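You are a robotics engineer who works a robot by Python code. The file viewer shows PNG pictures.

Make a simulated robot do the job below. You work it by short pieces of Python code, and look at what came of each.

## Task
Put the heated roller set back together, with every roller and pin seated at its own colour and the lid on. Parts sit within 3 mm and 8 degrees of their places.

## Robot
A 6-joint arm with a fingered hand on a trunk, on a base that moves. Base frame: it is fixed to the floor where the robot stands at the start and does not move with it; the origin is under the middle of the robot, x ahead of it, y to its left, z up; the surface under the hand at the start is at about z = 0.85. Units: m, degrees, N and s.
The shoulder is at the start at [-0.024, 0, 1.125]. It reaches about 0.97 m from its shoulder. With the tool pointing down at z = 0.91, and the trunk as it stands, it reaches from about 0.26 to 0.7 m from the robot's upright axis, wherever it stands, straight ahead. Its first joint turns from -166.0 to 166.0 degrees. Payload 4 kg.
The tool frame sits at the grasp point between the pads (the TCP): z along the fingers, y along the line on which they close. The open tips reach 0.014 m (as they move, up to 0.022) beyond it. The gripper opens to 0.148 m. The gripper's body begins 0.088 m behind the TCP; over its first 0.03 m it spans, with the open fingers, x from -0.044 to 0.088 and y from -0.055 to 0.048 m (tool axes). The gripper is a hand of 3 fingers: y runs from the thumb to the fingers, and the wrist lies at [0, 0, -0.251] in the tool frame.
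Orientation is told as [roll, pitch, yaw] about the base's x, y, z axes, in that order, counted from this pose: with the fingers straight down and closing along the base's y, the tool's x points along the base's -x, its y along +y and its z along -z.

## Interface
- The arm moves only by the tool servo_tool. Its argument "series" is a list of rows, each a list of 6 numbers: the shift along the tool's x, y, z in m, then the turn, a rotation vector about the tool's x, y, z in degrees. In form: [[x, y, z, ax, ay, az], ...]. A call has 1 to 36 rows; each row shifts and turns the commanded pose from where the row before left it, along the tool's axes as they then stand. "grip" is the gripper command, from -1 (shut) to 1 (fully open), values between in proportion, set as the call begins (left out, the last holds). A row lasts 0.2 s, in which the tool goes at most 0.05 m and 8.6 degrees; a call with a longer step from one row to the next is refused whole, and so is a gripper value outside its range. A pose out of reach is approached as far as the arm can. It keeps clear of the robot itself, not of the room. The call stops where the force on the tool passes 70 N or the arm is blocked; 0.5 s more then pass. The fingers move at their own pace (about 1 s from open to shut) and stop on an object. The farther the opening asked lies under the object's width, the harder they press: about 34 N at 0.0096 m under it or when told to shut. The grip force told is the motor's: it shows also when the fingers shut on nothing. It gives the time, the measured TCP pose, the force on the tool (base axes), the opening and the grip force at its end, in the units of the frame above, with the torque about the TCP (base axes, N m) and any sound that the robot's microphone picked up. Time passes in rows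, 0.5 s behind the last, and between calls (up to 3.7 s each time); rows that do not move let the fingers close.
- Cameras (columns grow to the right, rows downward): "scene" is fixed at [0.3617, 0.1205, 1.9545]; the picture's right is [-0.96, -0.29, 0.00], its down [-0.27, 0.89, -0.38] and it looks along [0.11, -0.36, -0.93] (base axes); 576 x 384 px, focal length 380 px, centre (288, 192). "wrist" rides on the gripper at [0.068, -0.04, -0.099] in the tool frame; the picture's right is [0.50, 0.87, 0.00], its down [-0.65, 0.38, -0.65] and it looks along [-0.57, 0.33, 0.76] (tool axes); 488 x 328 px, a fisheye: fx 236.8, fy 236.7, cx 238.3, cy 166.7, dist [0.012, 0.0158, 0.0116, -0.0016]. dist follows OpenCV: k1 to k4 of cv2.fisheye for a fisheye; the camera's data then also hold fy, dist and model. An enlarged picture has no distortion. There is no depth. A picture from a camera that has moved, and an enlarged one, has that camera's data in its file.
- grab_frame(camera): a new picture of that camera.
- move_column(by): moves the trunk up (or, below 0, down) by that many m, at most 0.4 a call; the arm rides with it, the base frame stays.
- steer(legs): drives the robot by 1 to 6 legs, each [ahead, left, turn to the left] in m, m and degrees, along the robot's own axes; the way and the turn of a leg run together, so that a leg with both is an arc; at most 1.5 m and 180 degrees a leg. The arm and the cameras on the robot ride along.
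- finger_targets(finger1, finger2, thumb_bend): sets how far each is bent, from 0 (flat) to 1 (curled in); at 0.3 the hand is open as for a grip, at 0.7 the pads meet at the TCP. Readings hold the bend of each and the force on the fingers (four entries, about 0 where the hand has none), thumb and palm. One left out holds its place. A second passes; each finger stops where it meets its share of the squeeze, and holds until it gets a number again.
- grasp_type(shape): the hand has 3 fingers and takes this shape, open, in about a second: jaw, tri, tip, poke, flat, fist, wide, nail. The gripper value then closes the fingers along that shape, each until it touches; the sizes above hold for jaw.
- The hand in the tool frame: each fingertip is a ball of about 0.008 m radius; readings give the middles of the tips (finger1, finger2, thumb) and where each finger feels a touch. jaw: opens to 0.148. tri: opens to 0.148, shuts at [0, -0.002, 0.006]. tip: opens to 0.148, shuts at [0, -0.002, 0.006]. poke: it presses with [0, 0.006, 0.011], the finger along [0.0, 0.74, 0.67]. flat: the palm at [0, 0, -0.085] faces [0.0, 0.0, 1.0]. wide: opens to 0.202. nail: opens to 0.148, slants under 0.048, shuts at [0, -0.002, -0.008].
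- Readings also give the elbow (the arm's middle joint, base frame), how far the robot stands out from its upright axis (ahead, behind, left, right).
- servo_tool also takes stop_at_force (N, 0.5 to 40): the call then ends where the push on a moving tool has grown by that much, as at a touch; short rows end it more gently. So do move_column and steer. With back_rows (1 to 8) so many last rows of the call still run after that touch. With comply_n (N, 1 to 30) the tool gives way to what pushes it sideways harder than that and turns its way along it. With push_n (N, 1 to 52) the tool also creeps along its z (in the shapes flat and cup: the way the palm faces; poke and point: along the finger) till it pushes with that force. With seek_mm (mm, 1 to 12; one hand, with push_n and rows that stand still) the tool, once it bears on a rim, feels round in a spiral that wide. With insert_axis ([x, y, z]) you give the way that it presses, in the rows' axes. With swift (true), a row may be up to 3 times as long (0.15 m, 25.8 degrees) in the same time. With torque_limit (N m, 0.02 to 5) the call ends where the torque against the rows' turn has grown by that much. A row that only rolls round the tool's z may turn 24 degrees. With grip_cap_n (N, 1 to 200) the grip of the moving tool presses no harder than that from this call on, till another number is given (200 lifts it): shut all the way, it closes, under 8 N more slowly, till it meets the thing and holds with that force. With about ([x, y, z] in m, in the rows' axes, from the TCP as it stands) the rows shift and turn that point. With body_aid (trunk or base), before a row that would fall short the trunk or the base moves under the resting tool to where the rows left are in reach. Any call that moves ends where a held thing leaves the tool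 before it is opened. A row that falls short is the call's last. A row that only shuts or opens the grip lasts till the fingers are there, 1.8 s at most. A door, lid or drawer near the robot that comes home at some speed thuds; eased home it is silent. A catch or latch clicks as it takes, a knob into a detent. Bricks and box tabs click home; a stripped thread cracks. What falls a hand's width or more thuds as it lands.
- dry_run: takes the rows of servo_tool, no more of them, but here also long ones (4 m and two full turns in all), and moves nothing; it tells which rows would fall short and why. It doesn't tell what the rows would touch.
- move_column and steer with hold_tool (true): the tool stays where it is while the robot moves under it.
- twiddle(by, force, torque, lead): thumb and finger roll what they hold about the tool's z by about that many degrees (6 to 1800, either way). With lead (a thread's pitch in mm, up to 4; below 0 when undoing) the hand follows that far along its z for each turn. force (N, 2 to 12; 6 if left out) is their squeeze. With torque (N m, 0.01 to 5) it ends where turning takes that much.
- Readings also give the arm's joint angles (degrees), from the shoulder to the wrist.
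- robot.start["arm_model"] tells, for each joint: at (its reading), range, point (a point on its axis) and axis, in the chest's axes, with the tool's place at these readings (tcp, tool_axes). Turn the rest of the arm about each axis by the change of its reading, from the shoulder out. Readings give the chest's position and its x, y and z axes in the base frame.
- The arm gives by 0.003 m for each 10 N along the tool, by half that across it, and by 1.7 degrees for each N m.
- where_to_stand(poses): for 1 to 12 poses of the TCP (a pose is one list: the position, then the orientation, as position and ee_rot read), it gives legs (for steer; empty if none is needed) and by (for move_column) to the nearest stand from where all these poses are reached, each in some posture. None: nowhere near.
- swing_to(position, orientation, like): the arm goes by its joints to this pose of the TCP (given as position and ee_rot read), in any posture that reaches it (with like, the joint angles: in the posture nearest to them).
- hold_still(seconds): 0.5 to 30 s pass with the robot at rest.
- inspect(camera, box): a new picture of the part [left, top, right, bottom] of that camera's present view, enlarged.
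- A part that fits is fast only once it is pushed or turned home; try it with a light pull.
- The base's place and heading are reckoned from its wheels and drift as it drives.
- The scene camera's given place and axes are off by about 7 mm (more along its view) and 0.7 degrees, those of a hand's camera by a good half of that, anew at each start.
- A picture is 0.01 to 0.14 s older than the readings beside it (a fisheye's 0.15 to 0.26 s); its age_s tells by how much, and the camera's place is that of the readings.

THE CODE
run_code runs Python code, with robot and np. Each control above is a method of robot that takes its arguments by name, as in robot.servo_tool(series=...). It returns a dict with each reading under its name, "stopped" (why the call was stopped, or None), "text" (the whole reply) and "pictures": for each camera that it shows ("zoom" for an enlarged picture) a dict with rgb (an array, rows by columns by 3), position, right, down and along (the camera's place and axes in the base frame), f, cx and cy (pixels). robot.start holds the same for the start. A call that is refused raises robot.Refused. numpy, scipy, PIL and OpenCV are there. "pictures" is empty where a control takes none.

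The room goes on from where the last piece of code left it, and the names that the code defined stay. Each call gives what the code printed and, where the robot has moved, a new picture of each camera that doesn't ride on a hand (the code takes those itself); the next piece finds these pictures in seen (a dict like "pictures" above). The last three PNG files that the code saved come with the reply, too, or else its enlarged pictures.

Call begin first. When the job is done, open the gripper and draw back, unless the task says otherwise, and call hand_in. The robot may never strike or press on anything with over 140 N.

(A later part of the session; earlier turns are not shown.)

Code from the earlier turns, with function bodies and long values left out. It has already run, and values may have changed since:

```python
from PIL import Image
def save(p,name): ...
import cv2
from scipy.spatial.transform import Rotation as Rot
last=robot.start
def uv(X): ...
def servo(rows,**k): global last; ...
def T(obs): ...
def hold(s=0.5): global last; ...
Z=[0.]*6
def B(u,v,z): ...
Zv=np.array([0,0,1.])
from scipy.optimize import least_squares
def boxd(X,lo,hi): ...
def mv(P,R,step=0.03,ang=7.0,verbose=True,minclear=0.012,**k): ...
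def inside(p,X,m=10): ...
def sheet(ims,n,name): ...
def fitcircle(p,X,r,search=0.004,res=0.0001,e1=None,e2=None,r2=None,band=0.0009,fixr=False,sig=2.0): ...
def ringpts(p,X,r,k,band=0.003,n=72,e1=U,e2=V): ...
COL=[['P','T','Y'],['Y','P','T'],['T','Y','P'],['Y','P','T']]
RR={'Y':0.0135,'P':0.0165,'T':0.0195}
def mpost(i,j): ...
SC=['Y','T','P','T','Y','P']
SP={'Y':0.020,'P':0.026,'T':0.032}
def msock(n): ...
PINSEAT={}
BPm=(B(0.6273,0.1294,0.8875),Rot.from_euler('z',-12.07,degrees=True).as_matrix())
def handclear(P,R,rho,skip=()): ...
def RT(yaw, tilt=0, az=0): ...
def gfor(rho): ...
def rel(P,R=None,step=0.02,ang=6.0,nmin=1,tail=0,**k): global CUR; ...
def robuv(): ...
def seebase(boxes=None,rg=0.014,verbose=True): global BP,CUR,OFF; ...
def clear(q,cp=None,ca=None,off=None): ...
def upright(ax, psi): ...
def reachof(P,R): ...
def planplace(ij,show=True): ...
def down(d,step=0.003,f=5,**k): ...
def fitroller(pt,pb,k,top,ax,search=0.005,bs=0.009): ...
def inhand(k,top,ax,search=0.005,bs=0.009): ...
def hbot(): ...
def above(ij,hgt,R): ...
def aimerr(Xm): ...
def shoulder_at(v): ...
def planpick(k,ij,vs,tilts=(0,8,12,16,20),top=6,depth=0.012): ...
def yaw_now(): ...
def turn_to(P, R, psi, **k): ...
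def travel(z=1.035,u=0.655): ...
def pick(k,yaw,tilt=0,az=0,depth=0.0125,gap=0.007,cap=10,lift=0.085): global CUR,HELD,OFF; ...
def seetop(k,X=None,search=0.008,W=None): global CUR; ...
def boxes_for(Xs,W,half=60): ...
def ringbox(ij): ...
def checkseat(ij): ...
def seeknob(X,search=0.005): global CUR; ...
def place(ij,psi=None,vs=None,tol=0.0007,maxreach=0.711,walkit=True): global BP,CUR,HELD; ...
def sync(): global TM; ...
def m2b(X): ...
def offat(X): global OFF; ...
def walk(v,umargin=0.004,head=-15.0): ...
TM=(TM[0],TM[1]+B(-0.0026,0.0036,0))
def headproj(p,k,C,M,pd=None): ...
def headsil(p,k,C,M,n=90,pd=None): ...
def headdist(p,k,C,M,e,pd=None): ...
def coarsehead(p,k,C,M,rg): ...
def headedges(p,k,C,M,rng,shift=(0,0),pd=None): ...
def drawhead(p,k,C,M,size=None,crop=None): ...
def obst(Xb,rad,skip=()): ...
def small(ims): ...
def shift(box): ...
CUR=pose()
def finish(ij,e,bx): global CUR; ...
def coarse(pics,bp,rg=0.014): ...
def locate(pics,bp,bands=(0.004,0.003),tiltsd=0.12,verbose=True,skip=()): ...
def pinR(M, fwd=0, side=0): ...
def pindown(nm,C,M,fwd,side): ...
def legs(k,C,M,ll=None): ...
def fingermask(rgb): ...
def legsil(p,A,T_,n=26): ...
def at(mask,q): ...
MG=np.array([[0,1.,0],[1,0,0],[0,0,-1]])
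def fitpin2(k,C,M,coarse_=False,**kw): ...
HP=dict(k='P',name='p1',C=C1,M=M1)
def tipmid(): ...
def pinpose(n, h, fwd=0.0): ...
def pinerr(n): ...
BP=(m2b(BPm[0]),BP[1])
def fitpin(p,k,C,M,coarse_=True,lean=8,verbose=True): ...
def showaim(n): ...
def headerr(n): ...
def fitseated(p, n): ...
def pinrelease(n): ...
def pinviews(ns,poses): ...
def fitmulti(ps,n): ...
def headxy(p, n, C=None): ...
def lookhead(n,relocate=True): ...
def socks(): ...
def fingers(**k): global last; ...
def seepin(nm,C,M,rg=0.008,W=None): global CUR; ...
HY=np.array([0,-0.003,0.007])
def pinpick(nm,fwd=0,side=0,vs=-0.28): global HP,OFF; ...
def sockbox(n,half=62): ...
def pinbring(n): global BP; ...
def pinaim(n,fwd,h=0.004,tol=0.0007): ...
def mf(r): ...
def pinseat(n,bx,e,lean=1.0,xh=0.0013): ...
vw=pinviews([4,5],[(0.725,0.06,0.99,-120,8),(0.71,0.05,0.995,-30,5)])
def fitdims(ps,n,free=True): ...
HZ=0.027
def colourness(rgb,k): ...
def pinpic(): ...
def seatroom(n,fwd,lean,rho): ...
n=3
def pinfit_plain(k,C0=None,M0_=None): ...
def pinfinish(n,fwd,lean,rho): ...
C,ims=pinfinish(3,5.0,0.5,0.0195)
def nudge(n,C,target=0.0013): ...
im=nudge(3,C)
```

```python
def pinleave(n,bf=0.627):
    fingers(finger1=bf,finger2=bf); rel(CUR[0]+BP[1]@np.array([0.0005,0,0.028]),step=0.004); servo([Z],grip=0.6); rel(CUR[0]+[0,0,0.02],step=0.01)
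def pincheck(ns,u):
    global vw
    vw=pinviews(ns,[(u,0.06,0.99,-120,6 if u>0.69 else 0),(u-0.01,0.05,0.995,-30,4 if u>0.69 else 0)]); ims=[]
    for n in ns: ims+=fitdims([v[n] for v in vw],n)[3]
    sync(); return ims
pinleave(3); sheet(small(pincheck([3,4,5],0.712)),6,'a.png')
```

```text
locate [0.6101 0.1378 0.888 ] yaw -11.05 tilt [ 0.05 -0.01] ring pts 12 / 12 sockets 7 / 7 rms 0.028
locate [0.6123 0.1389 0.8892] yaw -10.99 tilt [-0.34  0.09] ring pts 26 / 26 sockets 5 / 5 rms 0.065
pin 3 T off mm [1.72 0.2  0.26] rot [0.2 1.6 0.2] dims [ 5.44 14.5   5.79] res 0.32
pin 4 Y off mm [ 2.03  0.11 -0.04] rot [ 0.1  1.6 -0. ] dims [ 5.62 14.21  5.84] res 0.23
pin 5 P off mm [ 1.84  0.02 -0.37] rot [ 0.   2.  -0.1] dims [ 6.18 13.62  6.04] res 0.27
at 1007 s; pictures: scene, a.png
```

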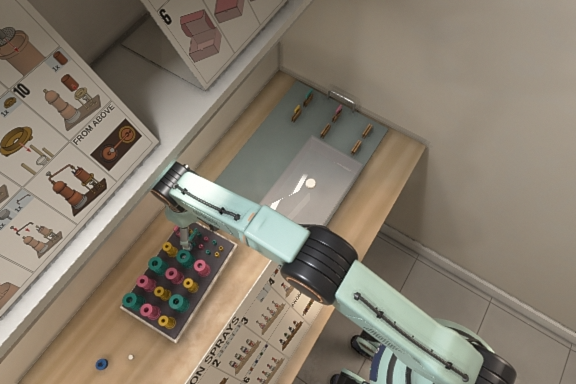

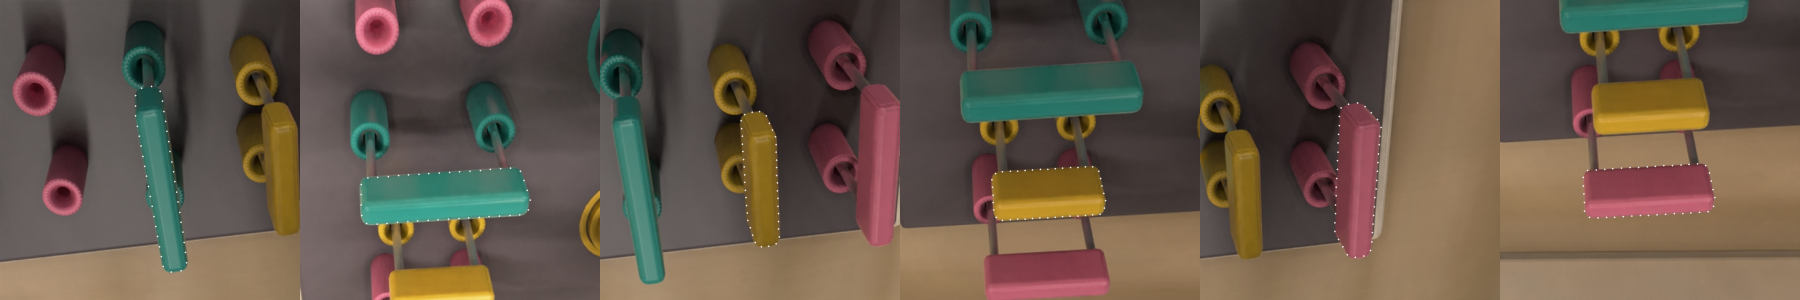

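```python
def locate(pics,bp,bands=(0.004,0.003),tiltsd=0.1,verbose=True,skip=()):
    O,M=bp; y0=np.arctan2(M[1,0],M[0,0])
    for it,band in enumerate(bands):
        obs=[]; so_=[]
        for p in pics:
            for i in range(4):
                for j in range(3):
                    X=O+M@mpost(i,j);k=COL[i][j]
                    if not inside(p,X,-40): continue
                    P=ringpts(p,X,RR[k],k,band=0.0018,e1=M[:,0],e2=M[:,1])
                    if len(P)<8: continue
                    for Q in P: obs.append(np.r_[p['position'],Q-p['position'],mpost(i,j)[:2],RR[k],i*3+j])
            for n,Xm in socks():
                X=O+M@Xm
                if not inside(p,X,0.0052*p['f']/np.linalg.norm(X-p['position'])): continue
                f=fitcircle(p,X,0.005,search=0.0015 if it==0 else 0.0006,res=0.00007,band=0.0005,sig=2.5,e1=M[:,0],e2=M[:,1])
                if f and f['inl']>0.58 and abs(f['r']-0.005)<0.00028: so_.append(np.r_[p['position'],f['C']-p['position'],Xm])
        obs=np.array(obs).reshape(-1,10); so_=np.array(so_).reshape(-1,9)
        if len(obs)<35 and len(so_)<2: raise RuntimeError('too few base points')
        c0=O+M@np.r_[np.r_[obs[:,6:8],np.repeat(so_[:,6:8],10,0)].mean(0),0]
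        def pm(x):
            Q=Rot.from_rotvec(x[3:]).as_matrix(); return c0+Q@(O-c0)+x[:3],Q@M
        def res(x,raw=False):
            O2,M2=pm(x); c=(obs[:,:3]-O2)@M2; d=obs[:,3:6]@M2
            Q=c+d*(-c[:,2]/d[:,2])[:,None]
            e=np.linalg.norm(Q[:,:2]-obs[:,6:8],axis=1)-obs[:,8]
            c=(so_[:,:3]-O2)@M2; d=so_[:,3:6]@M2; e2=(c+d*((so_[:,8]-c[:,2])/d[:,2])[:,None]-so_[:,6:9])[:,:2].ravel()
            if raw: return e,e2
            return np.r_[e/0.00015,np.repeat(e2,4)/0.00015,M2[:2,2]/np.radians(tiltsd),(np.arctan2(M2[1,0],M2[0,0])-y0)/np.radians(0.15),(O2[2]-0.8877)/0.0009]
        so=least_squares(res,np.zeros(6),loss='soft_l1',x_scale=0.001)
        so=least_squares(res,so.x,loss='cauchy',x_scale=0.001)
        e,e2=res(so.x,True); O,M=pm(so.x)
    good=np.abs(e)<0.0003; g2=(np.abs(e2).reshape(-1,2).max(1)<0.0003)
    if verbose or g2.sum()<3: print('locate',uv(O),'yaw',np.degrees(np.arctan2(M[1,0],M[0,0])).round(2),'tilt',np.degrees(M[:2,2]).round(2),'ring pts',good.sum(),'/',len(e),'sockets',g2.sum(),'/',len(g2),'rms',(e2.std()*1000).round(3) if len(e2) else None)
    if (good.sum()<30 and g2.sum()<2) or abs(O[2]-0.8877)>0.004: raise RuntimeError('doubtful base fit')
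    return O,M
def pinbring(n):
    global BP
    travel(); walk(0.07,umargin=0.004); hold(); BP=(m2b(BPm[0]),BP[1])
    im,inl=pinfit_plain(HP['k'],HP['C'],HP['M'])
    if inl[2]<30 or inl[3]+inl[5]<6: Image.fromarray(im).save('a.png'); raise RuntimeError('weak pin fit')
    P,R=pinpose(n,0.055,3); mv(P,R); hold(); seebase([[150,10,280,140],[220,10,350,140]]); sync()
    return im
ims=pinpick('p2',0,-6,vs=-0.275); ims.append(pinbring(2)); sheet([cv2.resize(i,(560,560),interpolation=cv2.INTER_AREA) for i in ims],3,'a.png')
print(seatroom(2,5,0,0.012),seatroom(2,5,0,0.0185))
```

```text
steer [[-0.0035, -0.3382, 0.0]] None [-0.072, -0.2585, -13.9] dt 3.3 [0.5535, -0.4231, 1.036] [2.5, -3.4, -44.6]
robot (array([-0.0045, -0.2683]), -13.9) off [-0.0074  0.0102  0.    ]
room (0.012188702267079623, 'holderp2') reach 0.6233302041605003
seepin p2 off [-0.4 -1.8 -0.2] z 0.9131 rpy [ 0.  -1.6 -0.5] score 0.98 inl 98
seepin p2 off [-2.5  0.4 -0.5] z 0.9126 rpy [ 0.  -2.  -0.4] score 0.96 inl 96
seepin p2 off [ 1.1 -1.2 -0.1] z 0.9125 rpy [ 0.  -1.5 -0.4] score 0.95 inl 96
grasp error [ 0.5 -0.4 -0.5]
0.0069 [5.4, 4.5, 0.0, 0.0, 8.2, 0.0] [[0.0058, 0.005, 0.0046], [-0.0079, 0.0039, 0.0048], [0.0001, -0.0119, 0.0056]] [0.12, 0.02, -0.01]
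pin C [-1.2 -3.3  7.1] rot [-4.1  3.7  0.8] tips [[14.8, 0.3, 53.9], [-11.2, 0.0, 55.6]] inl [51, 52, 42, 7, 15, 7]
steer [[0.0044, 0.3357, 0.0]] None [0.0085, 0.0614, -14.4] dt 3.3 [0.6349, -0.1043, 1.0348] [-0.2, -6.0, -105.1]
robot (array([-0.0073,  0.0616]), -14.4) off [-0.0139  0.0101  0.    ]
pin C [-1.3 -3.3  7. ] rot [-4.5  4.3  0.7] tips [[15.2, 0.6, 53.6], [-10.7, 0.3, 55.6]] inl [51, 56, 51, 7, 17, 7]
pin C [-1.3 -3.3  7.1] rot [-4.5  4.3  0.7] tips [[15.2, 0.6, 53.6], [-10.7, 0.3, 55.6]] inl [51, 56, 51, 7, 17, 7]
locate [0.6129 0.1409 0.8883] yaw -11.05 tilt [-0.   -0.01] ring pts 0 / 0 sockets 13 / 13 rms 0.069
((0.00010503344146717795, ('pin', 3)), np.float64(0.6715), array([   0.5,   -4.3, -100.6])) ((-0.002543813447975448, ('pin', 3)), np.float64(0.6715), array([   0.5,   -4.3, -100.6]))
at 1038 s; pictures: scene, a.png
```

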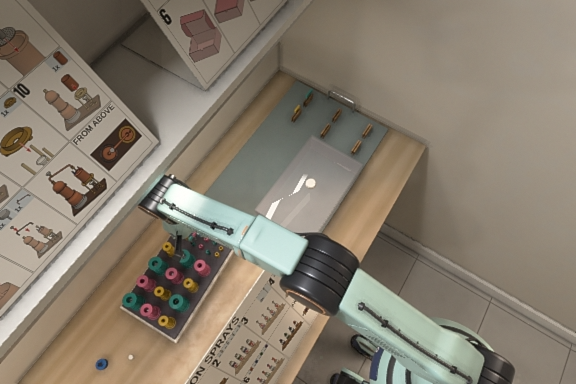

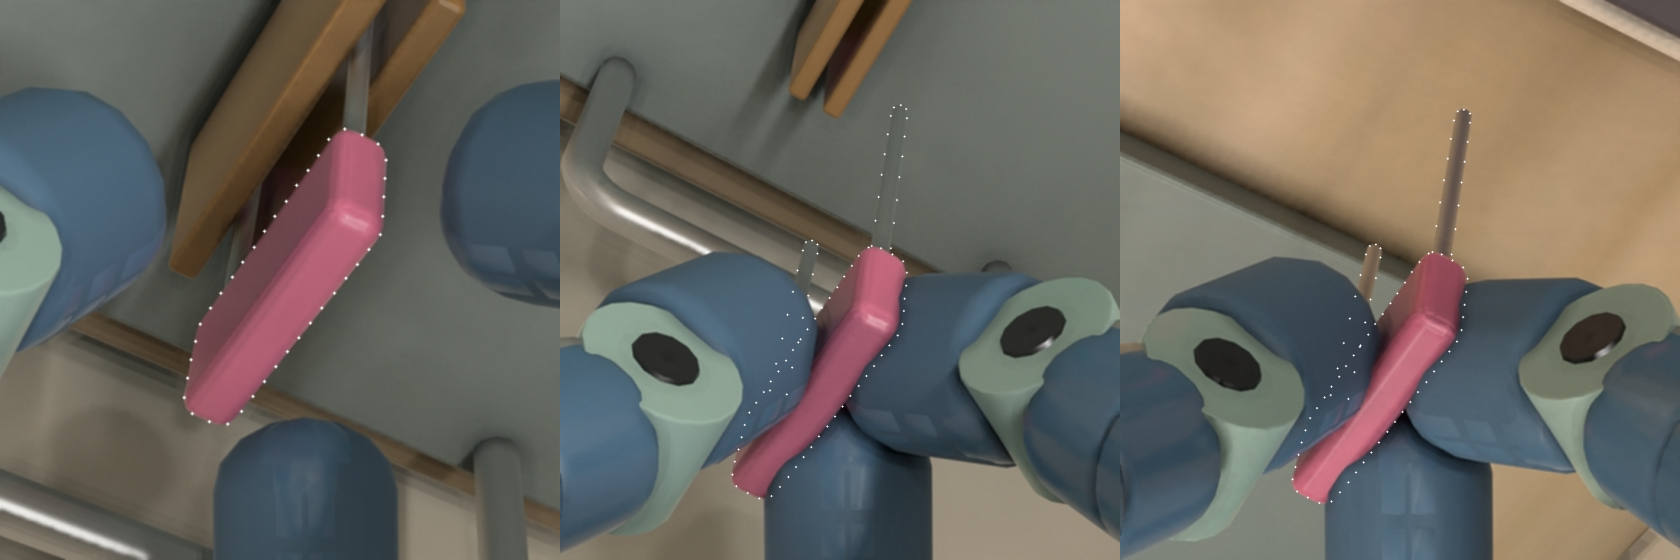

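```python
C,ims=pinfinish(2,5.5,1.0,0.018); sheet([cv2.resize(i,(488,488)) for i in ims],3,'a.png')
Pm=TM[0].T@(CUR[0]-BP[1][:,0]*0.002-TM[1]); Rm=TM[0].T@CUR[1]
ps_=dict(PINSEAT); PINSEAT.pop(2)
for rho in (0.0185,0.022,0.025,0.028,0.031): print(rho,handclear(Pm,Rm,rho,skip=(('s',2),)))
PINSEAT.update(ps_)
```

```text
reach 0.6651 tool lean [   1.    -4.3 -100.6]
locate [0.6126 0.1405 0.8879] yaw -11.01 tilt [-0.03 -0.03] ring pts 0 / 0 sockets 7 / 7 rms 0.074
tips [-0.8  0.3  6.6] lean fwd/side, yaw [5.3 0.  0. ]
tips [-0.3 -0.6  4.1] lean fwd/side, yaw [5.3 0.1 0.1]
mean force: [0.09, 0.16, 0.04]
tips [ 1.1 -1.7 -9.7]
mean force: [-0.83, 0.48, 0.19] [-2.9, 54.9, 0.0, 59.5, -5.0, 59.8, 1.7]
head [-0.2 -1.6 31.7]
STOPPED stopped in row 8: the force on the tool changed by as much as was asked; the commanded pose now lies on the row's line, as far along as the tool got
mean force: [-0.56, 0.08, 0.8]
head [-0.1 -0.2 27.1]
[[0.0143, 0.0081, 0.0059], [-0.0149, 0.0086, 0.0057], [0.0001, -0.018, 0.0059]] [0.1, 0.0, 0.0, 0.0, 0.0, 0.0] [0.65, 0.65, 0.64]
head 2 xy mm [-3.23 -0.02] yaw -0.1 inl 90 / 103
head in tool [-1.1 -6.4  7. ]
0.0185 (0.001129958278690807, ('pin', 3))
0.022 (-0.0002826931669380299, ('pin', 3))
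0.025 (-0.0010512109674611827, ('pin', 3))
0.028 (-0.0010920369473975972, ('pin', 3))
0.031 (-0.0004895310477839605, ('pin', 3))
at 1053 s; pictures: scene, a.png
```

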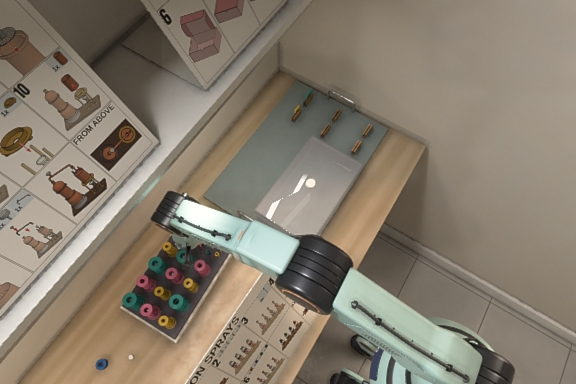

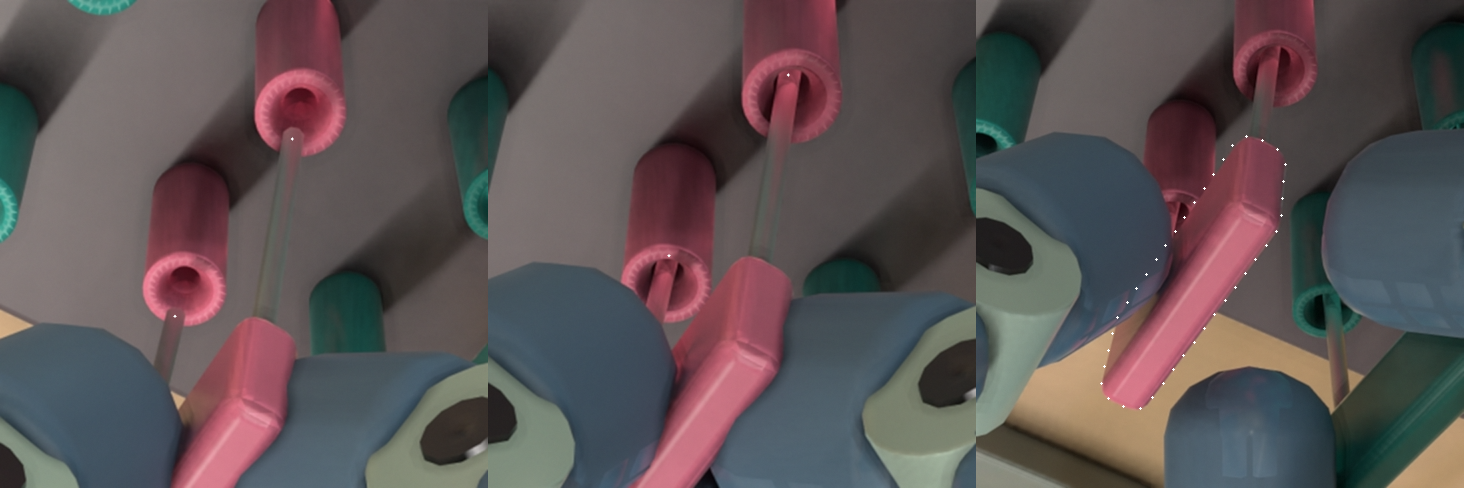

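```python
PX={3:0.0017,4:0.002,5:0.0018,2:-0.0033}
_obst=obst
def obst(Xb,rad,skip=()):
    d,k=_obst(Xb,rad,tuple(skip)+tuple(('s',n) for n in PINSEAT))
    Y=(Xb-BPm[0])@BPm[1]
    for n in PINSEAT:
        if ('s',n) in skip: continue
        m=msock(n); hl=SP[SC[n]]/2+0.001; x=m[0]+PX.get(n,0)
        dd=float((boxd(Y,[x-.001,m[1]-hl,0],[x+.001,m[1]+hl,.054])-0.002-rad).min())
        if dd<d: d,k=dd,('pin',n)
    return d,k
def room(P,R,rho,skip=()): return handclear(TM[0].T@(P-TM[1]),TM[0].T@R,rho,skip)
def nudgepose(n,lean=3):
    R=pinR(BP[1],lean,0); return BP[0]+BP[1]@(msock(n)+[0,0,HZ])-R@np.array([0,-0.001,0.008]),R
def renudge(n,rho=0.032):
    P,R=nudgepose(n); c=room(P,R,rho,(('s',n),)); print('room',c); assert c[0]>0.003
    rel(CUR[0]+BP[1]@np.array([-0.0008,0,0.028]),step=0.004); servo([Z]*2,grip=gfor(rho)); rel(P+Zv*0.024,R); hold()
    bx=sockbox(n); seebase(bx,rg=0.003,verbose=False); P,R=nudgepose(n); rel(P+Zv*0.021,R)
    r=rel(P,step=0.004,stop_at_force=3); hold(); seebase(sockbox(n),rg=0.003,verbose=False)
    C,im=lookhead(n,False); print('head in tool',((BP[0]+BP[1]@C-CUR[0])@CUR[1]*1000).round(1),'room',room(CUR[0],CUR[1],rho,(('s',n),)))
    return nudge(n,C)
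im=renudge(2); Image.fromarray(im).save('a.png')
```

```text
room (0.003877210716545492, (0, 1))
head 2 xy mm [-3.44  0.27] yaw 0.2 inl 113 / 123
head in tool [ 1.4 -4.1  6.8] room (0.003993995413609274, (0, 1))
head 2 xy mm [-3.48  0.26] yaw 0.2 inl 109 / 123
0.664 [0.0, -0.0178, 0.0067]
head 2 xy mm [-1.58  0.16] yaw -0.0 inl 102 / 110
0.675 [0.0, -0.0143, 0.0053]
head 2 xy mm [1.84 0.13] yaw 0.4 inl 115 / 115
0.69 [0.0, -0.0097, 0.0064] [0.0, 0.0, 0.0, 0.0, 0.1, 0.0]
head 2 xy mm [1.84 0.14] yaw 0.4 inl 139 / 140
at 1065 s; pictures: scene, a.png
```

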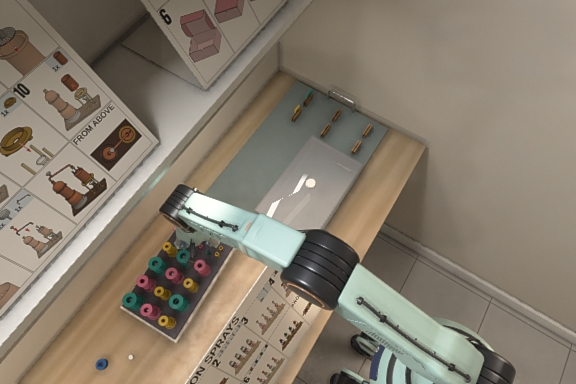

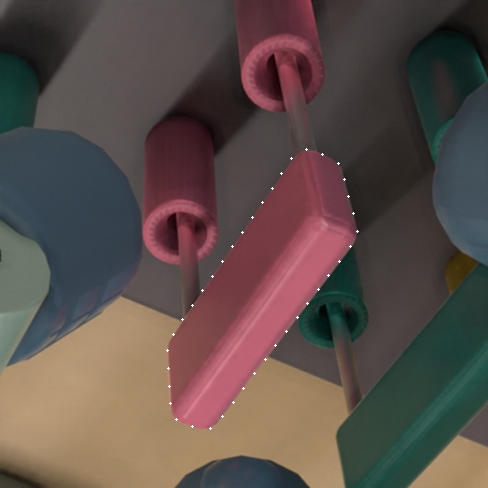

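```python
PX[2]=0.0018
def nudge(n,C,target=0.0013):
    x=(C-msock(n))[0]
    if x>-0.002: print('no nudge needed'); return lookhead(n,False)[1]
    y=((BP[0]+BP[1]@C-CUR[0])@CUR[1])[1]
    b=0.65+(0.0173-(-(y+0.0012-0.003)+0.0085))/0.185
    b=max(b,last['bend'][2]+0.012)
    r=fingers(thumb_bend=round(float(b),3)); C,im=lookhead(n,False); x1=(C-msock(n))[0]; print(round(b,3),r['fingertips'][2])
    if x1<x+0.0004:
        b+=0.011; r=fingers(thumb_bend=round(float(b),3)); C,im=lookhead(n,False); x1=(C-msock(n))[0]; print(round(b,3),r['fingertips'][2])
    if x1<0.0007:
        db=(target-x1)/0.215
        if db<0.011: fingers(thumb_bend=round(float(b-0.02),3))
        b+=db; r=fingers(thumb_bend=round(float(b),3)); C,im=lookhead(n,False); print(round(b,3),r['fingertips'][2],r['finger forces'])
    fingers(thumb_bend=0.62); hold(1.0); C,im=lookhead(n,False); PX[n]=(C-msock(n))[0]; return im
def leave():
    rel(CUR[0]+BP[1]@np.array([0,0,0.03]),step=0.004); servo([Z],grip=0.6); rel(CUR[0]+[0,0,0.018],step=0.01)
leave(); ims=pincheck([2,3],0.68)
ims+=pinpick('t2',4,-8,vs=-0.295); sheet([cv2.resize(i,(400,400),interpolation=cv2.INTER_AREA) for i in ims],3,'a.png')
```

```text
locate [0.6121 0.1429 0.888 ] yaw -11.09 tilt [-0.03  0.02] ring pts 11 / 11 sockets 6 / 6 rms 0.042
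locate [0.6119 0.1408 0.8877] yaw -11.1 tilt [ 0.02 -0.01] ring pts 10 / 10 sockets 5 / 5 rms 0.024
pin 2 P off mm [1.85 0.19 0.1 ] rot [ 0.   2.5 -0.1] dims [ 5.95 14.66  6.12] res 0.3
pin 3 T off mm [ 2.1   0.18 -0.36] rot [-0.  -0.6 -0.1] dims [ 5.09 15.05  5.92] res 0.36
steer [[0.0017, -0.3555, 0.0]] None [-0.0813, -0.2926, -15.2] dt 3.8 [0.5408, -0.4641, 1.0346] [0.0, 0.0, -45.7]
robot (array([-0.0049, -0.3036]), -15.2) off [-0.0081  0.012   0.    ]
room (0.012467106880207161, 'holdert2') reach 0.6962482811766895
seepin t2 off [-2.7 -2.4 -1.2] z 0.9121 rpy [ 0.  -3.2 -0.8] score 0.92 inl 90
seepin t2 off [ 0.3  0.1 -0.3] z 0.9118 rpy [-0.  -3.3 -0.7] score 1.0 inl 98
seepin t2 off [-0.6  0.4 -0.6] z 0.9113 rpy [-0.1 -2.6 -0.6] score 0.96 inl 99
grasp error [0.9 0.2 1.5]
seepin t2 off [ 0.6 -1.  -0.5] z 0.9108 rpy [-0.2 -2.6 -0.7] score 0.96 inl 99
grasp error [ 0.4 -0.1  0. ]
0.0075 [6.0, 4.2, 0.1, 0.0, 7.4, 0.1] [[0.0052, 0.0044, 0.0047], [-0.0083, 0.0046, 0.0041], [0.0002, -0.0128, 0.0061]] [-0.12, 0.2, -0.01]
pin C [-3.1 -2.2  9.5] rot [-0.9 10.1  1.2] tips [[21.0, -1.0, 53.8], [-10.5, -1.6, 59.4]] inl [31, 36, 49, 7, 18, 4]
at 1097 s; pictures: scene, a.png
```

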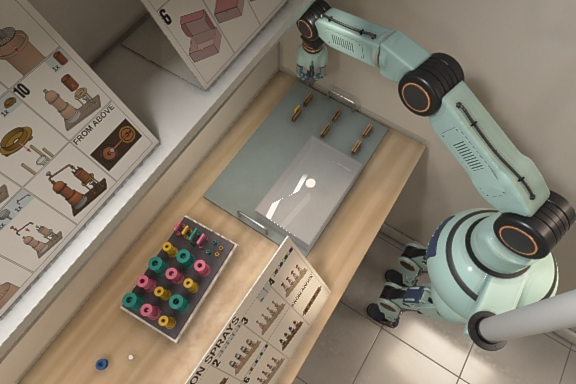

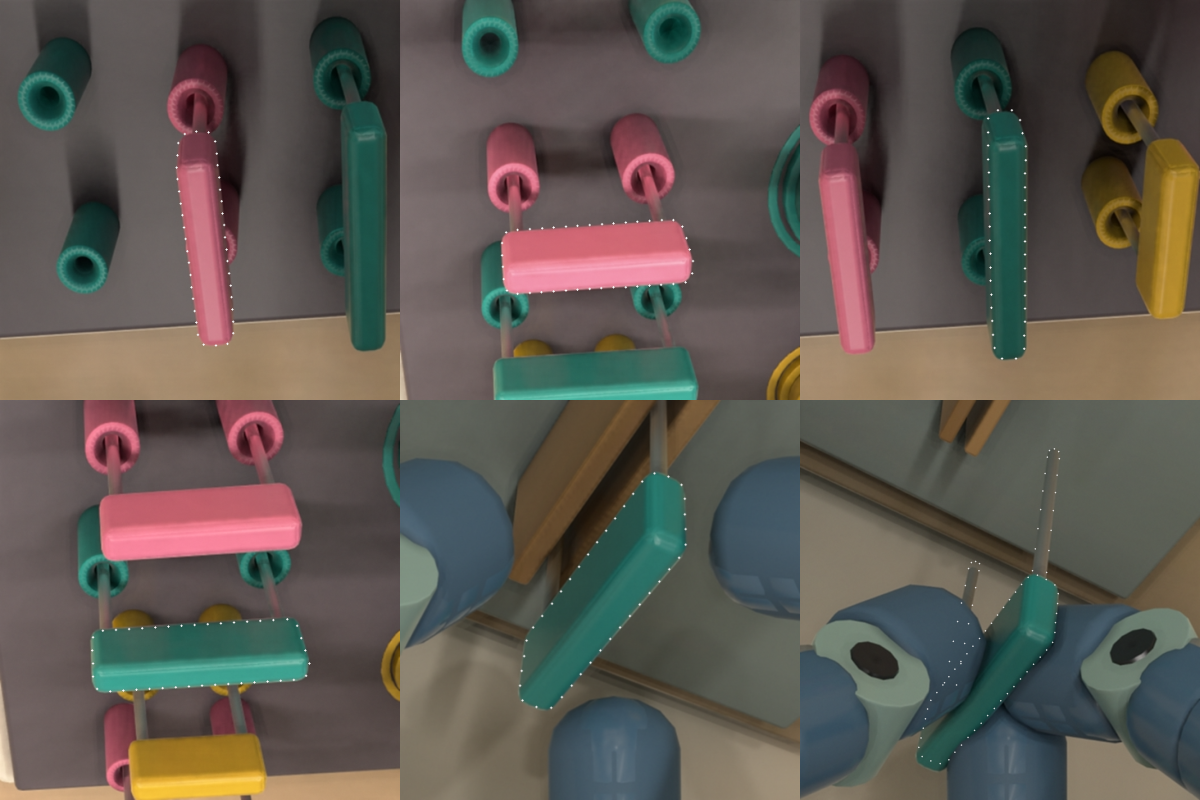

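```python
def pinfit_plain(k,C0=None,M0_=None):
    mv(m2b(B(0.69,0.005,1.0)),RT(-90,5)); hold(); p=pinpic()
    outs=[fitpin(p,k,C0,M0_,True,lean=5)]
    d=C0-p['position']; d/=np.linalg.norm(d)
    for s in (-0.0045,-0.002,0.002): outs.append(fitpin(p,k,outs[0][0]+d*s,outs[0][1],True,lean=3))
    C1,M1,im,inl=max(outs,key=lambda o:0.5*o[3][0]+0.3*o[3][2]+3*o[3][3]+0.5*o[3][4]+3*o[3][5]); HP.update(C=C1,M=M1); print('chosen',C1*1000); return im,inl
Image.fromarray(pinbring(1)).save('a.png')
print(seatroom(1,4,0,0.012),seatroom(1,4,0,0.0195))
```

```text
steer [[-0.0036, 0.3747, 0.0]] None [0.0139, 0.0635, -15.5] dt 3.8 [0.6332, -0.1046, 1.0329] [3.9, -7.8, -105.3]
robot (array([-0.0026,  0.065 ]), -15.5) off [-0.0144  0.0119  0.    ]
pin C [-1.6 -3.3  5.6] rot [-1.9 10.5  1.5] tips [[22.8, -1.3, 49.7], [-8.7, -2.0, 55.6]] inl [42, 52, 52, 7, 18, 3]
pin C [-2.9 -2.8  7.1] rot [-1.9 10.8  1.8] tips [[21.8, -0.6, 51.1], [-9.6, -1.5, 57.1]] inl [33, 42, 50, 4, 17, 5]
pin C [-2.4 -3.   6.6] rot [-2.  10.6  1.7] tips [[22.1, -0.8, 50.6], [-9.3, -1.6, 56.5]] inl [33, 41, 51, 3, 17, 5]
pin C [-1.9 -3.2  6. ] rot [-2.  10.3  1.6] tips [[22.4, -1.0, 50.2], [-9.0, -1.8, 55.9]] inl [43, 51, 51, 3, 18, 5]
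chosen [-1.6176 -3.2955  5.6226]
locate [0.6122 0.1407 0.8874] yaw -11.17 tilt [-0.03 -0.04] ring pts 0 / 0 sockets 12 / 12 rms 0.057
((0.004151641563089932, ('pin', 2)), np.float64(0.6346), array([   2.1,  -10.5, -100.2])) ((0.001005567266360743, ('pin', 2)), np.float64(0.6346), array([   2.1,  -10.5, -100.2]))
at 1107 s; pictures: scene, a.png
```

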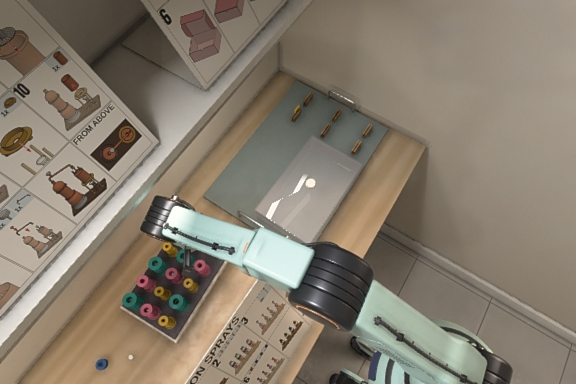

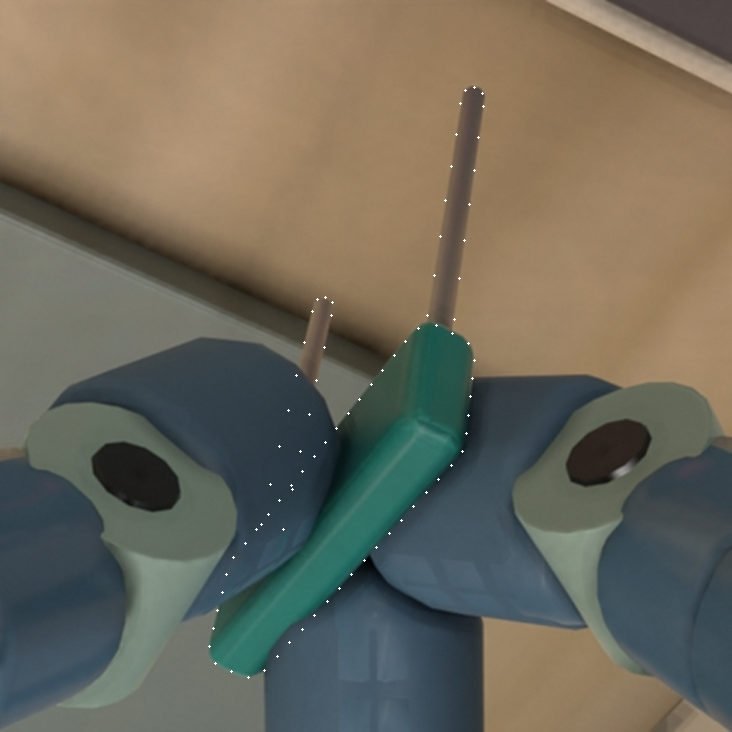

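```python
def pinfinish(n,fwd,lean,rho,xh=-0.0003):
    ps,bx,e=pinaim(n,fwd); im0=showaim(n); im1=pinseat(n,bx,e,lean=lean,xh=xh)
    r=servo([Z]*4,grip=gfor(rho)); print(r['fingertips'],r['finger forces'],r['bend']); PINSEAT[n]=HP['name']
    C,im2=lookhead(n,False); PX[n]=(C-msock(n))[0]; print('head in tool',((BP[0]+BP[1]@C-CUR[0])@CUR[1]*1000).round(1))
    return C,[im0,im1,im2]
C,ims=pinfinish(1,4.5,0.5,0.0185); sheet([cv2.resize(i,(488,488)) for i in ims],3,'a.png')
for rho in (0.03,0.032,0.034): print(rho,room(*nudgepose(1),rho,(('s',1),)))
```

```text
reach 0.6289 tool lean [   2.6  -10.5 -100.3]
locate [0.6124 0.1405 0.8872] yaw -11.14 tilt [-0.06 -0.02] ring pts 0 / 0 sockets 6 / 6 rms 0.057
tips [ 0.  -1.5  5.6] lean fwd/side, yaw [ 4.6 -0.2  0.4]
tips [ 0.9 -1.   3.5] lean fwd/side, yaw [ 4.7 -0.2  0.4]
tips [ 0.4 -0.1  3.6] lean fwd/side, yaw [ 4.7 -0.1  0.4]
mean force: [0.2, 0.26, -0.15]
tips [ 1.2 -0.2 -9. ]
mean force: [-0.16, -0.01, -0.14] [-6.2, 49.4, 0.0, 71.8, -13.9, 52.6, 8.9]
head [-1.4 -0.6 31.4]
STOPPED stopped in row 8: the force on the tool changed by as much as was asked; the commanded pose now lies on the row's line, as far along as the tool got
mean force: [-0.33, -0.41, 1.09]
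head [-0.  -0.2 26.8]
[[0.0152, 0.0094, 0.0054], [-0.0162, 0.0094, 0.0068], [0.0001, -0.0192, 0.0062]] [0.0, 0.0, 0.1, 0.0, 0.1, 0.0] [0.64, 0.65, 0.64]
head 1 xy mm [-3.02 -0.26] yaw 0.1 inl 73 / 103
head in tool [-1.6 -6.3  5.3]
0.03 (0.0048859617572015596, ('pin', 2))
0.032 (0.0055861125897111105, ('pin', 2))
0.034 (0.0064903006698077935, ('pin', 2))
at 1124 s; pictures: scene, a.png
```

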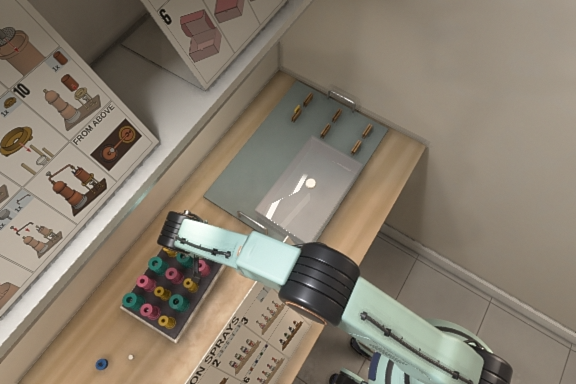

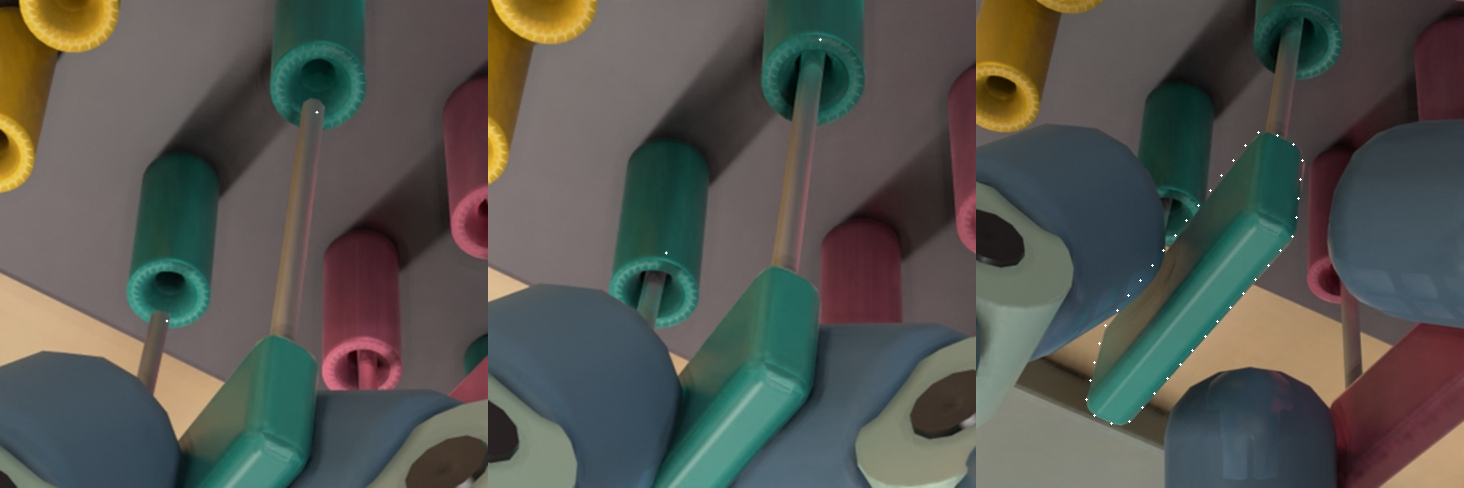

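```python
im=renudge(1,0.033); leave(); ims=pincheck([1,2],0.655); sheet(small([im]+ims),5,'a.png')
```

```text
room (0.006014585225053916, ('pin', 2))
locate [0.6119 0.1404 0.8876] yaw -11.38 tilt [-0.01 -0.  ] ring pts 0 / 0 sockets 2 / 2 rms 0.025
head 1 xy mm [-3.12 -0.03] yaw -0.1 inl 67 / 113
head in tool [ 0.2 -3.   8.2] room (0.007206213117190061, ('pin', 2))
head 1 xy mm [-3.16  0.04] yaw -0.1 inl 69 / 112
0.672 [-0.0005, -0.0204, 0.007]
head 1 xy mm [-1.05 -0.06] yaw 0.1 inl 70 / 106
0.683 [0.0005, -0.0119, 0.0064]
head 1 xy mm [ 0.72 -0.02] yaw 0.3 inl 73 / 106
0.694 [0.0005, -0.0106, 0.006] [0.1, 0.0, 0.0, 0.0, 0.0, 0.0]
head 1 xy mm [0.93 0.01] yaw 1.1 inl 53 / 122
locate [0.612  0.1411 0.8875] yaw -11.12 tilt [ 0.04 -0.01] ring pts 11 / 11 sockets 6 / 6 rms 0.049
locate [0.6118 0.1418 0.8875] yaw -11.19 tilt [ 0.02 -0.02] ring pts 9 / 9 sockets 4 / 4 rms 0.032
pin 1 T off mm [0.64 0.05 0.28] rot [0.2 1.5 0.1] dims [ 5.07 14.86  5.83] res 0.31
pin 2 P off mm [ 1.94  0.15 -0.12] rot [-0.2  2.5 -0.2] dims [ 5.86 14.35  6.13] res 0.26
at 1146 s; pictures: scene, a.png
```

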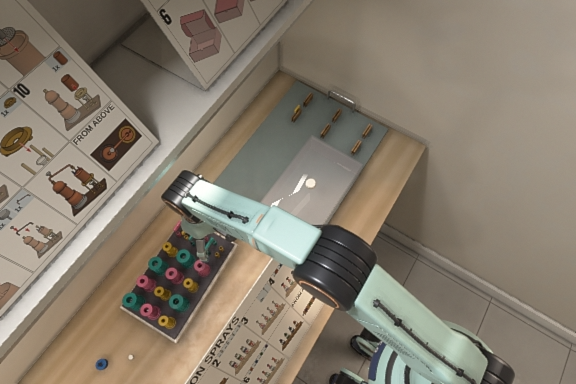

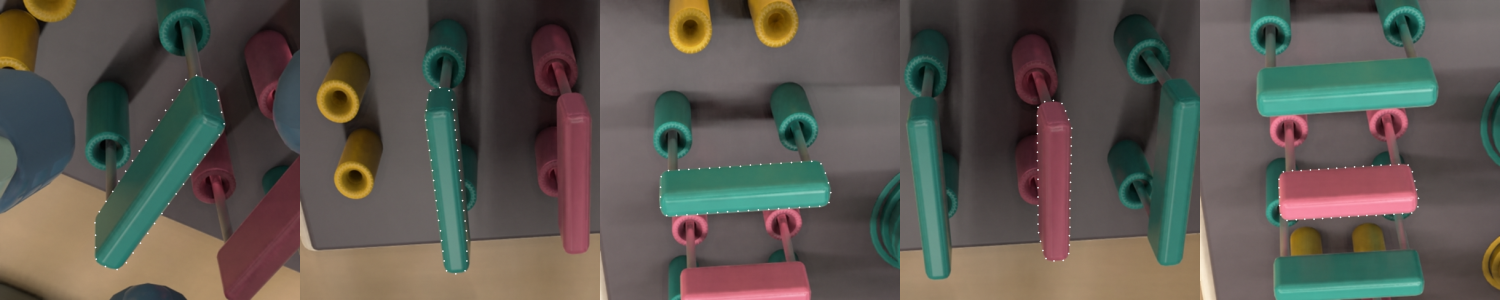

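```python
n=1; PX[1]=0.0008; rho=0.033
R=pinR(BP[1],3,0); Pf=lambda: BP[0]+BP[1]@(msock(n)+[0,0,HZ])-R@np.array([0,-0.003,0.008])
print(room(Pf(),R,rho,(('s',n),)))
servo([Z]*2,grip=gfor(rho)); mv(Pf()+Zv*0.045,R); hold(); seebase(sockbox(n),rg=0.004); rel(Pf()+Zv*0.022,R); hold(); seebase(sockbox(n),rg=0.003); rel(Pf()+Zv*0.021,R)
r=rel(Pf(),step=0.004,stop_at_force=3); hold(); seebase(sockbox(n),rg=0.003)
C,im=lookhead(n,False); x0=(C-msock(n))[0]; y=((BP[0]+BP[1]@C-CUR[0])@CUR[1])[1]; print('y',y)
# thumb calibration from the last nudge: bend 0.694 put the head's middle at tool y = +0.9 mm
b=0.694+(y+0.0007-0.0009)/0.2; print(b)
fingers(thumb_bend=round(b-0.014,3)); lookhead(n,False)
for it in range(3):
    r=fingers(thumb_bend=round(b,3)); C,im=lookhead(n,False); print(b,r['fingertips'][2])
    if (C-msock(n))[0]>x0+0.0004: break
    fingers(thumb_bend=round(b-0.014,3)); b+=0.003
fingers(thumb_bend=0.62); hold(1.0); C,im=lookhead(n,False); Image.fromarray(im).save('a.png')
```

```text
(0.0055427991530210725, ('pin', 2))
locate [0.6126 0.1408 0.8872] yaw -11.16 tilt [ 0.   -0.02] ring pts 0 / 0 sockets 4 / 4 rms 0.027
locate [0.6133 0.1406 0.8887] yaw -11.08 tilt [ 0.02 -0.  ] ring pts 0 / 0 sockets 4 / 4 rms 0.028
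locate [0.6132 0.1396 0.8874] yaw -11.21 tilt [-0.01 -0.01] ring pts 0 / 0 sockets 3 / 3 rms 0.03
head 1 xy mm [ 0.74 -0.15] yaw 0.8 inl 58 / 111
y -0.004855112745860942
0.6687244362706952
head 1 xy mm [ 0.65 -0.17] yaw 0.0 inl 65 / 115
head 1 xy mm [ 1.04 -0.21] yaw 0.1 inl 65 / 105
0.6687244362706952 [0.0002, -0.0147, 0.006]
head 1 xy mm [ 2.95 -0.15] yaw -0.4 inl 72 / 102
0.6717244362706952 [0.0002, -0.0133, 0.0064]
head 1 xy mm [ 3.14 -0.08] yaw 1.3 inl 83 / 137
at 1161 s; pictures: scene, a.png
```

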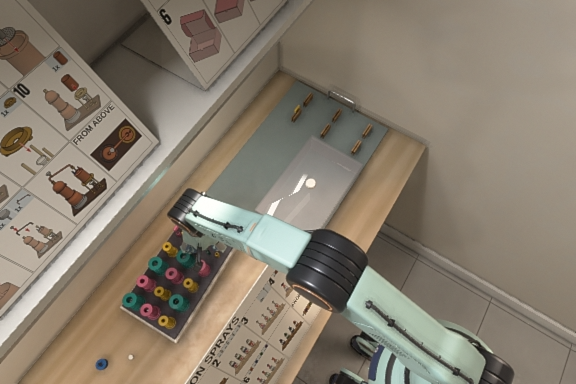

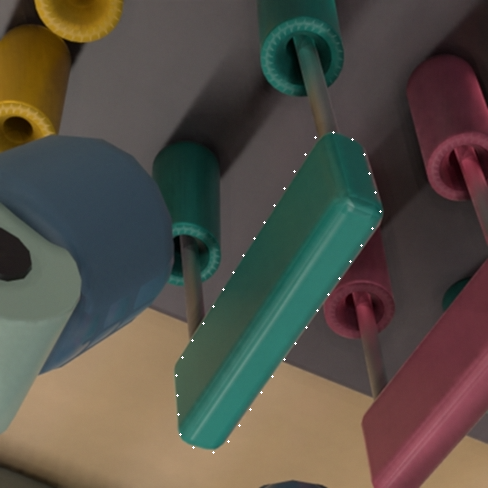

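```python
PX[1]=0.0031
fingers(thumb_bend=0.59)
tx=((CUR[0]-BP[0])@BP[1]-msock(1))[0]; print('tcp x',tx)
rel(CUR[0]+BP[1][:,0]*(0.0008-tx),step=0.002); hold(); seebase(sockbox(n),rg=0.003); C,im=lookhead(n,False); print('head in tool',((BP[0]+BP[1]@C-CUR[0])@CUR[1]*1000).round(1))
print([room(CUR[0],CUR[1],rr,(('s',n),)) for rr in (0.028,0.024,0.02,0.016)])
for b in (0.60,0.62,0.635,0.65,0.662,0.674):
    r=fingers(finger1=b,finger2=b); C,im=lookhead(n,False); print(b,r['fingertips'][:2],r['finger forces'])
    if (C-msock(n))[0]<-0.0028 or max(r['finger forces'])>0.8: break
r=fingers(finger1=0.57,finger2=0.57); C,im2=lookhead(n,False); sheet([im,im2],2,'a.png')
```

```text
tcp x 0.005141739275048789
locate [0.6128 0.1412 0.8885] yaw -11.32 tilt [-0.02  0.  ] ring pts 0 / 0 sockets 2 / 2 rms 0.031
head 1 xy mm [ 2.94 -0.01] yaw 0.1 inl 90 / 140
head in tool [0.  2.5 7.6]
[(0.004089491976585575, ('pin', 2)), (0.003998917228093446, ('pin', 2)), (0.004554150020873815, ('pin', 2)), (0.0059277165565282345, ('pin', 2))]
head 1 xy mm [3.1  0.05] yaw 1.0 inl 84 / 133
0.6 [[0.0227, 0.014, 0.0052], [-0.0243, 0.0134, 0.0067]] [0.0, 0.1, 0.0, 0.0, 0.0, 0.1]
head 1 xy mm [ 1.08 -0.11] yaw 0.4 inl 67 / 120
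0.62 [[0.0198, 0.0117, 0.0053], [-0.0197, 0.0115, 0.006]] [0.0, 0.0, 0.0, 0.1, 0.1, 0.0]
head 1 xy mm [-0.03 -0.1 ] yaw 0.1 inl 79 / 96
0.635 [[0.0179, 0.01, 0.0057], [-0.0181, 0.0099, 0.0064]] [0.0, 0.1, 0.1, 0.0, 0.0, 0.0]
head 1 xy mm [-1.85  0.06] yaw -0.4 inl 33 / 76
0.65 [[0.0145, 0.0084, 0.0058], [-0.0147, 0.0079, 0.0059]] [0.0, 0.1, 0.0, 0.0, 0.0, 0.1]
head 1 xy mm [-3.02  0.06] yaw 0.2 inl 27 / 80
0.662 [[0.0134, 0.0074, 0.0056], [-0.0127, 0.007, 0.006]] [0.1, 0.0, 0.0, 0.0, 0.0, 0.1]
head 1 xy mm [-3.1   0.07] yaw 0.2 inl 63 / 112
at 1169 s; pictures: scene, a.png
```

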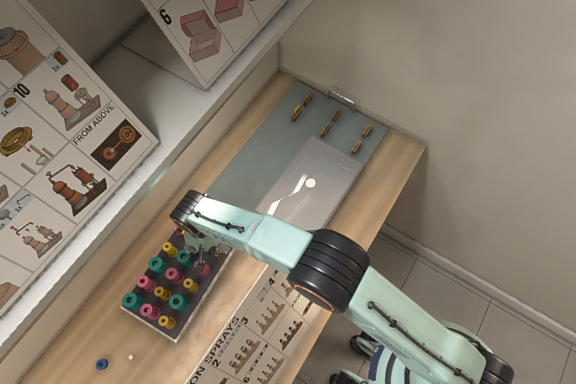

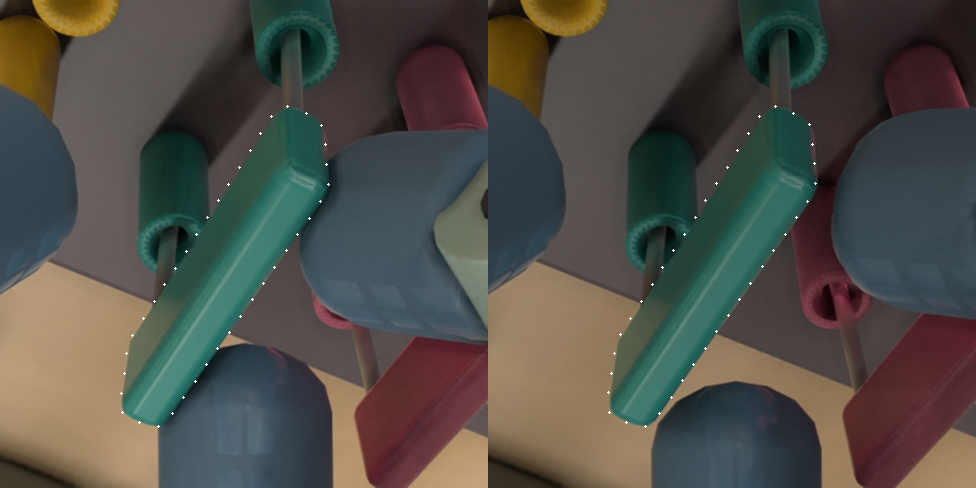

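```python
def fset(**k):
    fingers(**k); return hold(1.0)
r=fset(finger1=0.57,finger2=0.57); print(r['fingertips'],r['bend'])
def nudge(n,C,target=0.0014):
    x=(C-msock(n))[0]
    if x>-0.002: print('no nudge needed'); return lookhead(n,False)[1]
    y=((BP[0]+BP[1]@C-CUR[0])@CUR[1])[1]
    b=0.65+(0.0173-(-(y+0.0012-0.003)+0.0085))/0.185
    if b-last['bend'][2]>0.03: fset(thumb_bend=round(float(b-0.015),3))
    for it in range(3):
        r=fset(thumb_bend=round(float(b),3)); C,im=lookhead(n,False); x1=(C-msock(n))[0]; print(round(b,3),r['fingertips'][2])
        if x1>x+0.0005: break
        b+=0.009
    if x1<0.0008:
        b+=(target-x1)/0.2; r=fset(thumb_bend=round(float(b),3)); C,im=lookhead(n,False); print(round(b,3),r['fingertips'][2],r['finger forces'])
    fset(thumb_bend=0.62); C,im=lookhead(n,False); PX[n]=(C-msock(n))[0]; return im
C,im=lookhead(n,False); im=nudge(n,C); Image.fromarray(im).save('a.png'); print(last['fingertips'])
```

```text
[[0.0285, 0.017, 0.0053], [-0.0285, 0.0174, 0.0062], [-0.0004, -0.0295, 0.0056]] [0.56, 0.56, 0.59]
head 1 xy mm [-3.11 -0.  ] yaw 0.2 inl 65 / 112
head 1 xy mm [-3.14  0.05] yaw 0.2 inl 64 / 104
0.669 [-0.0002, -0.015, 0.006]
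head 1 xy mm [-2.16  0.  ] yaw -0.1 inl 64 / 105
0.678 [-0.0007, -0.0146, 0.0062]
head 1 xy mm [ 1.29 -0.07] yaw -0.3 inl 61 / 103
0.696 [-0.0007, -0.0094, 0.0061] [0.0, 0.0, 0.0, 0.0, 0.0, 0.0]
head 1 xy mm [1.37 0.01] yaw 0.7 inl 59 / 126
[[0.0285, 0.017, 0.0053], [-0.0285, 0.0174, 0.0062], [-0.0002, -0.0225, 0.0065]]
at 1181 s; pictures: scene, a.png
```

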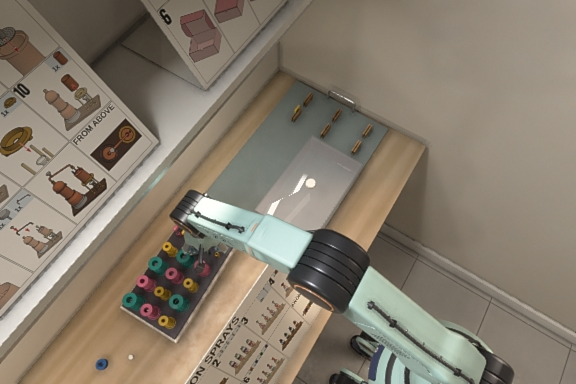

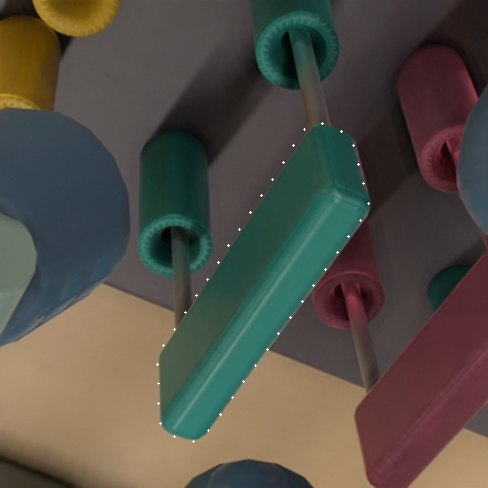

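```python
import inspect
leave()
print(robuv())
```

```text
(array([-0.0025,  0.0653]), -15.5)
at 1185 s; pictures: scene
```

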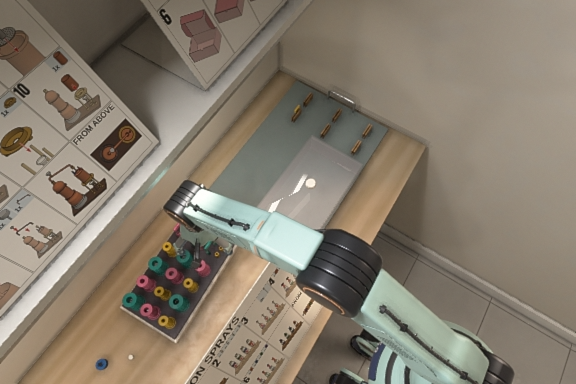

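```python
ims=pincheck([1,2],0.655)
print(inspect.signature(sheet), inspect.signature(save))
print(len(ims),[i.shape for i in ims])
sheet(ims,'a.png') if 'name' in inspect.signature(sheet).parameters else None
```

```text
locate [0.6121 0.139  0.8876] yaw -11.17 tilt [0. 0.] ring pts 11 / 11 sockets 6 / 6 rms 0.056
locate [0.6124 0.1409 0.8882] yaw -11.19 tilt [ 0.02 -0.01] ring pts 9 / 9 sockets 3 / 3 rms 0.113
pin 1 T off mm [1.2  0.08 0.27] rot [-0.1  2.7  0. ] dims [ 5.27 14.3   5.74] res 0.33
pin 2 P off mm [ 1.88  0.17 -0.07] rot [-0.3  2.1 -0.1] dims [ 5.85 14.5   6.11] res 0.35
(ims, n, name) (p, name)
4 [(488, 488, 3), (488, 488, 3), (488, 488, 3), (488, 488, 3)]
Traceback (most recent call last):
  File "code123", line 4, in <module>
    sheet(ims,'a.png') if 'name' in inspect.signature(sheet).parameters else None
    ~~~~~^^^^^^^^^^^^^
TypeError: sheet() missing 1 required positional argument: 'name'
at 1190 s; pictures: scene, 2113_zoom.png, 2114_zoom.png, 2115_zoom.png
```

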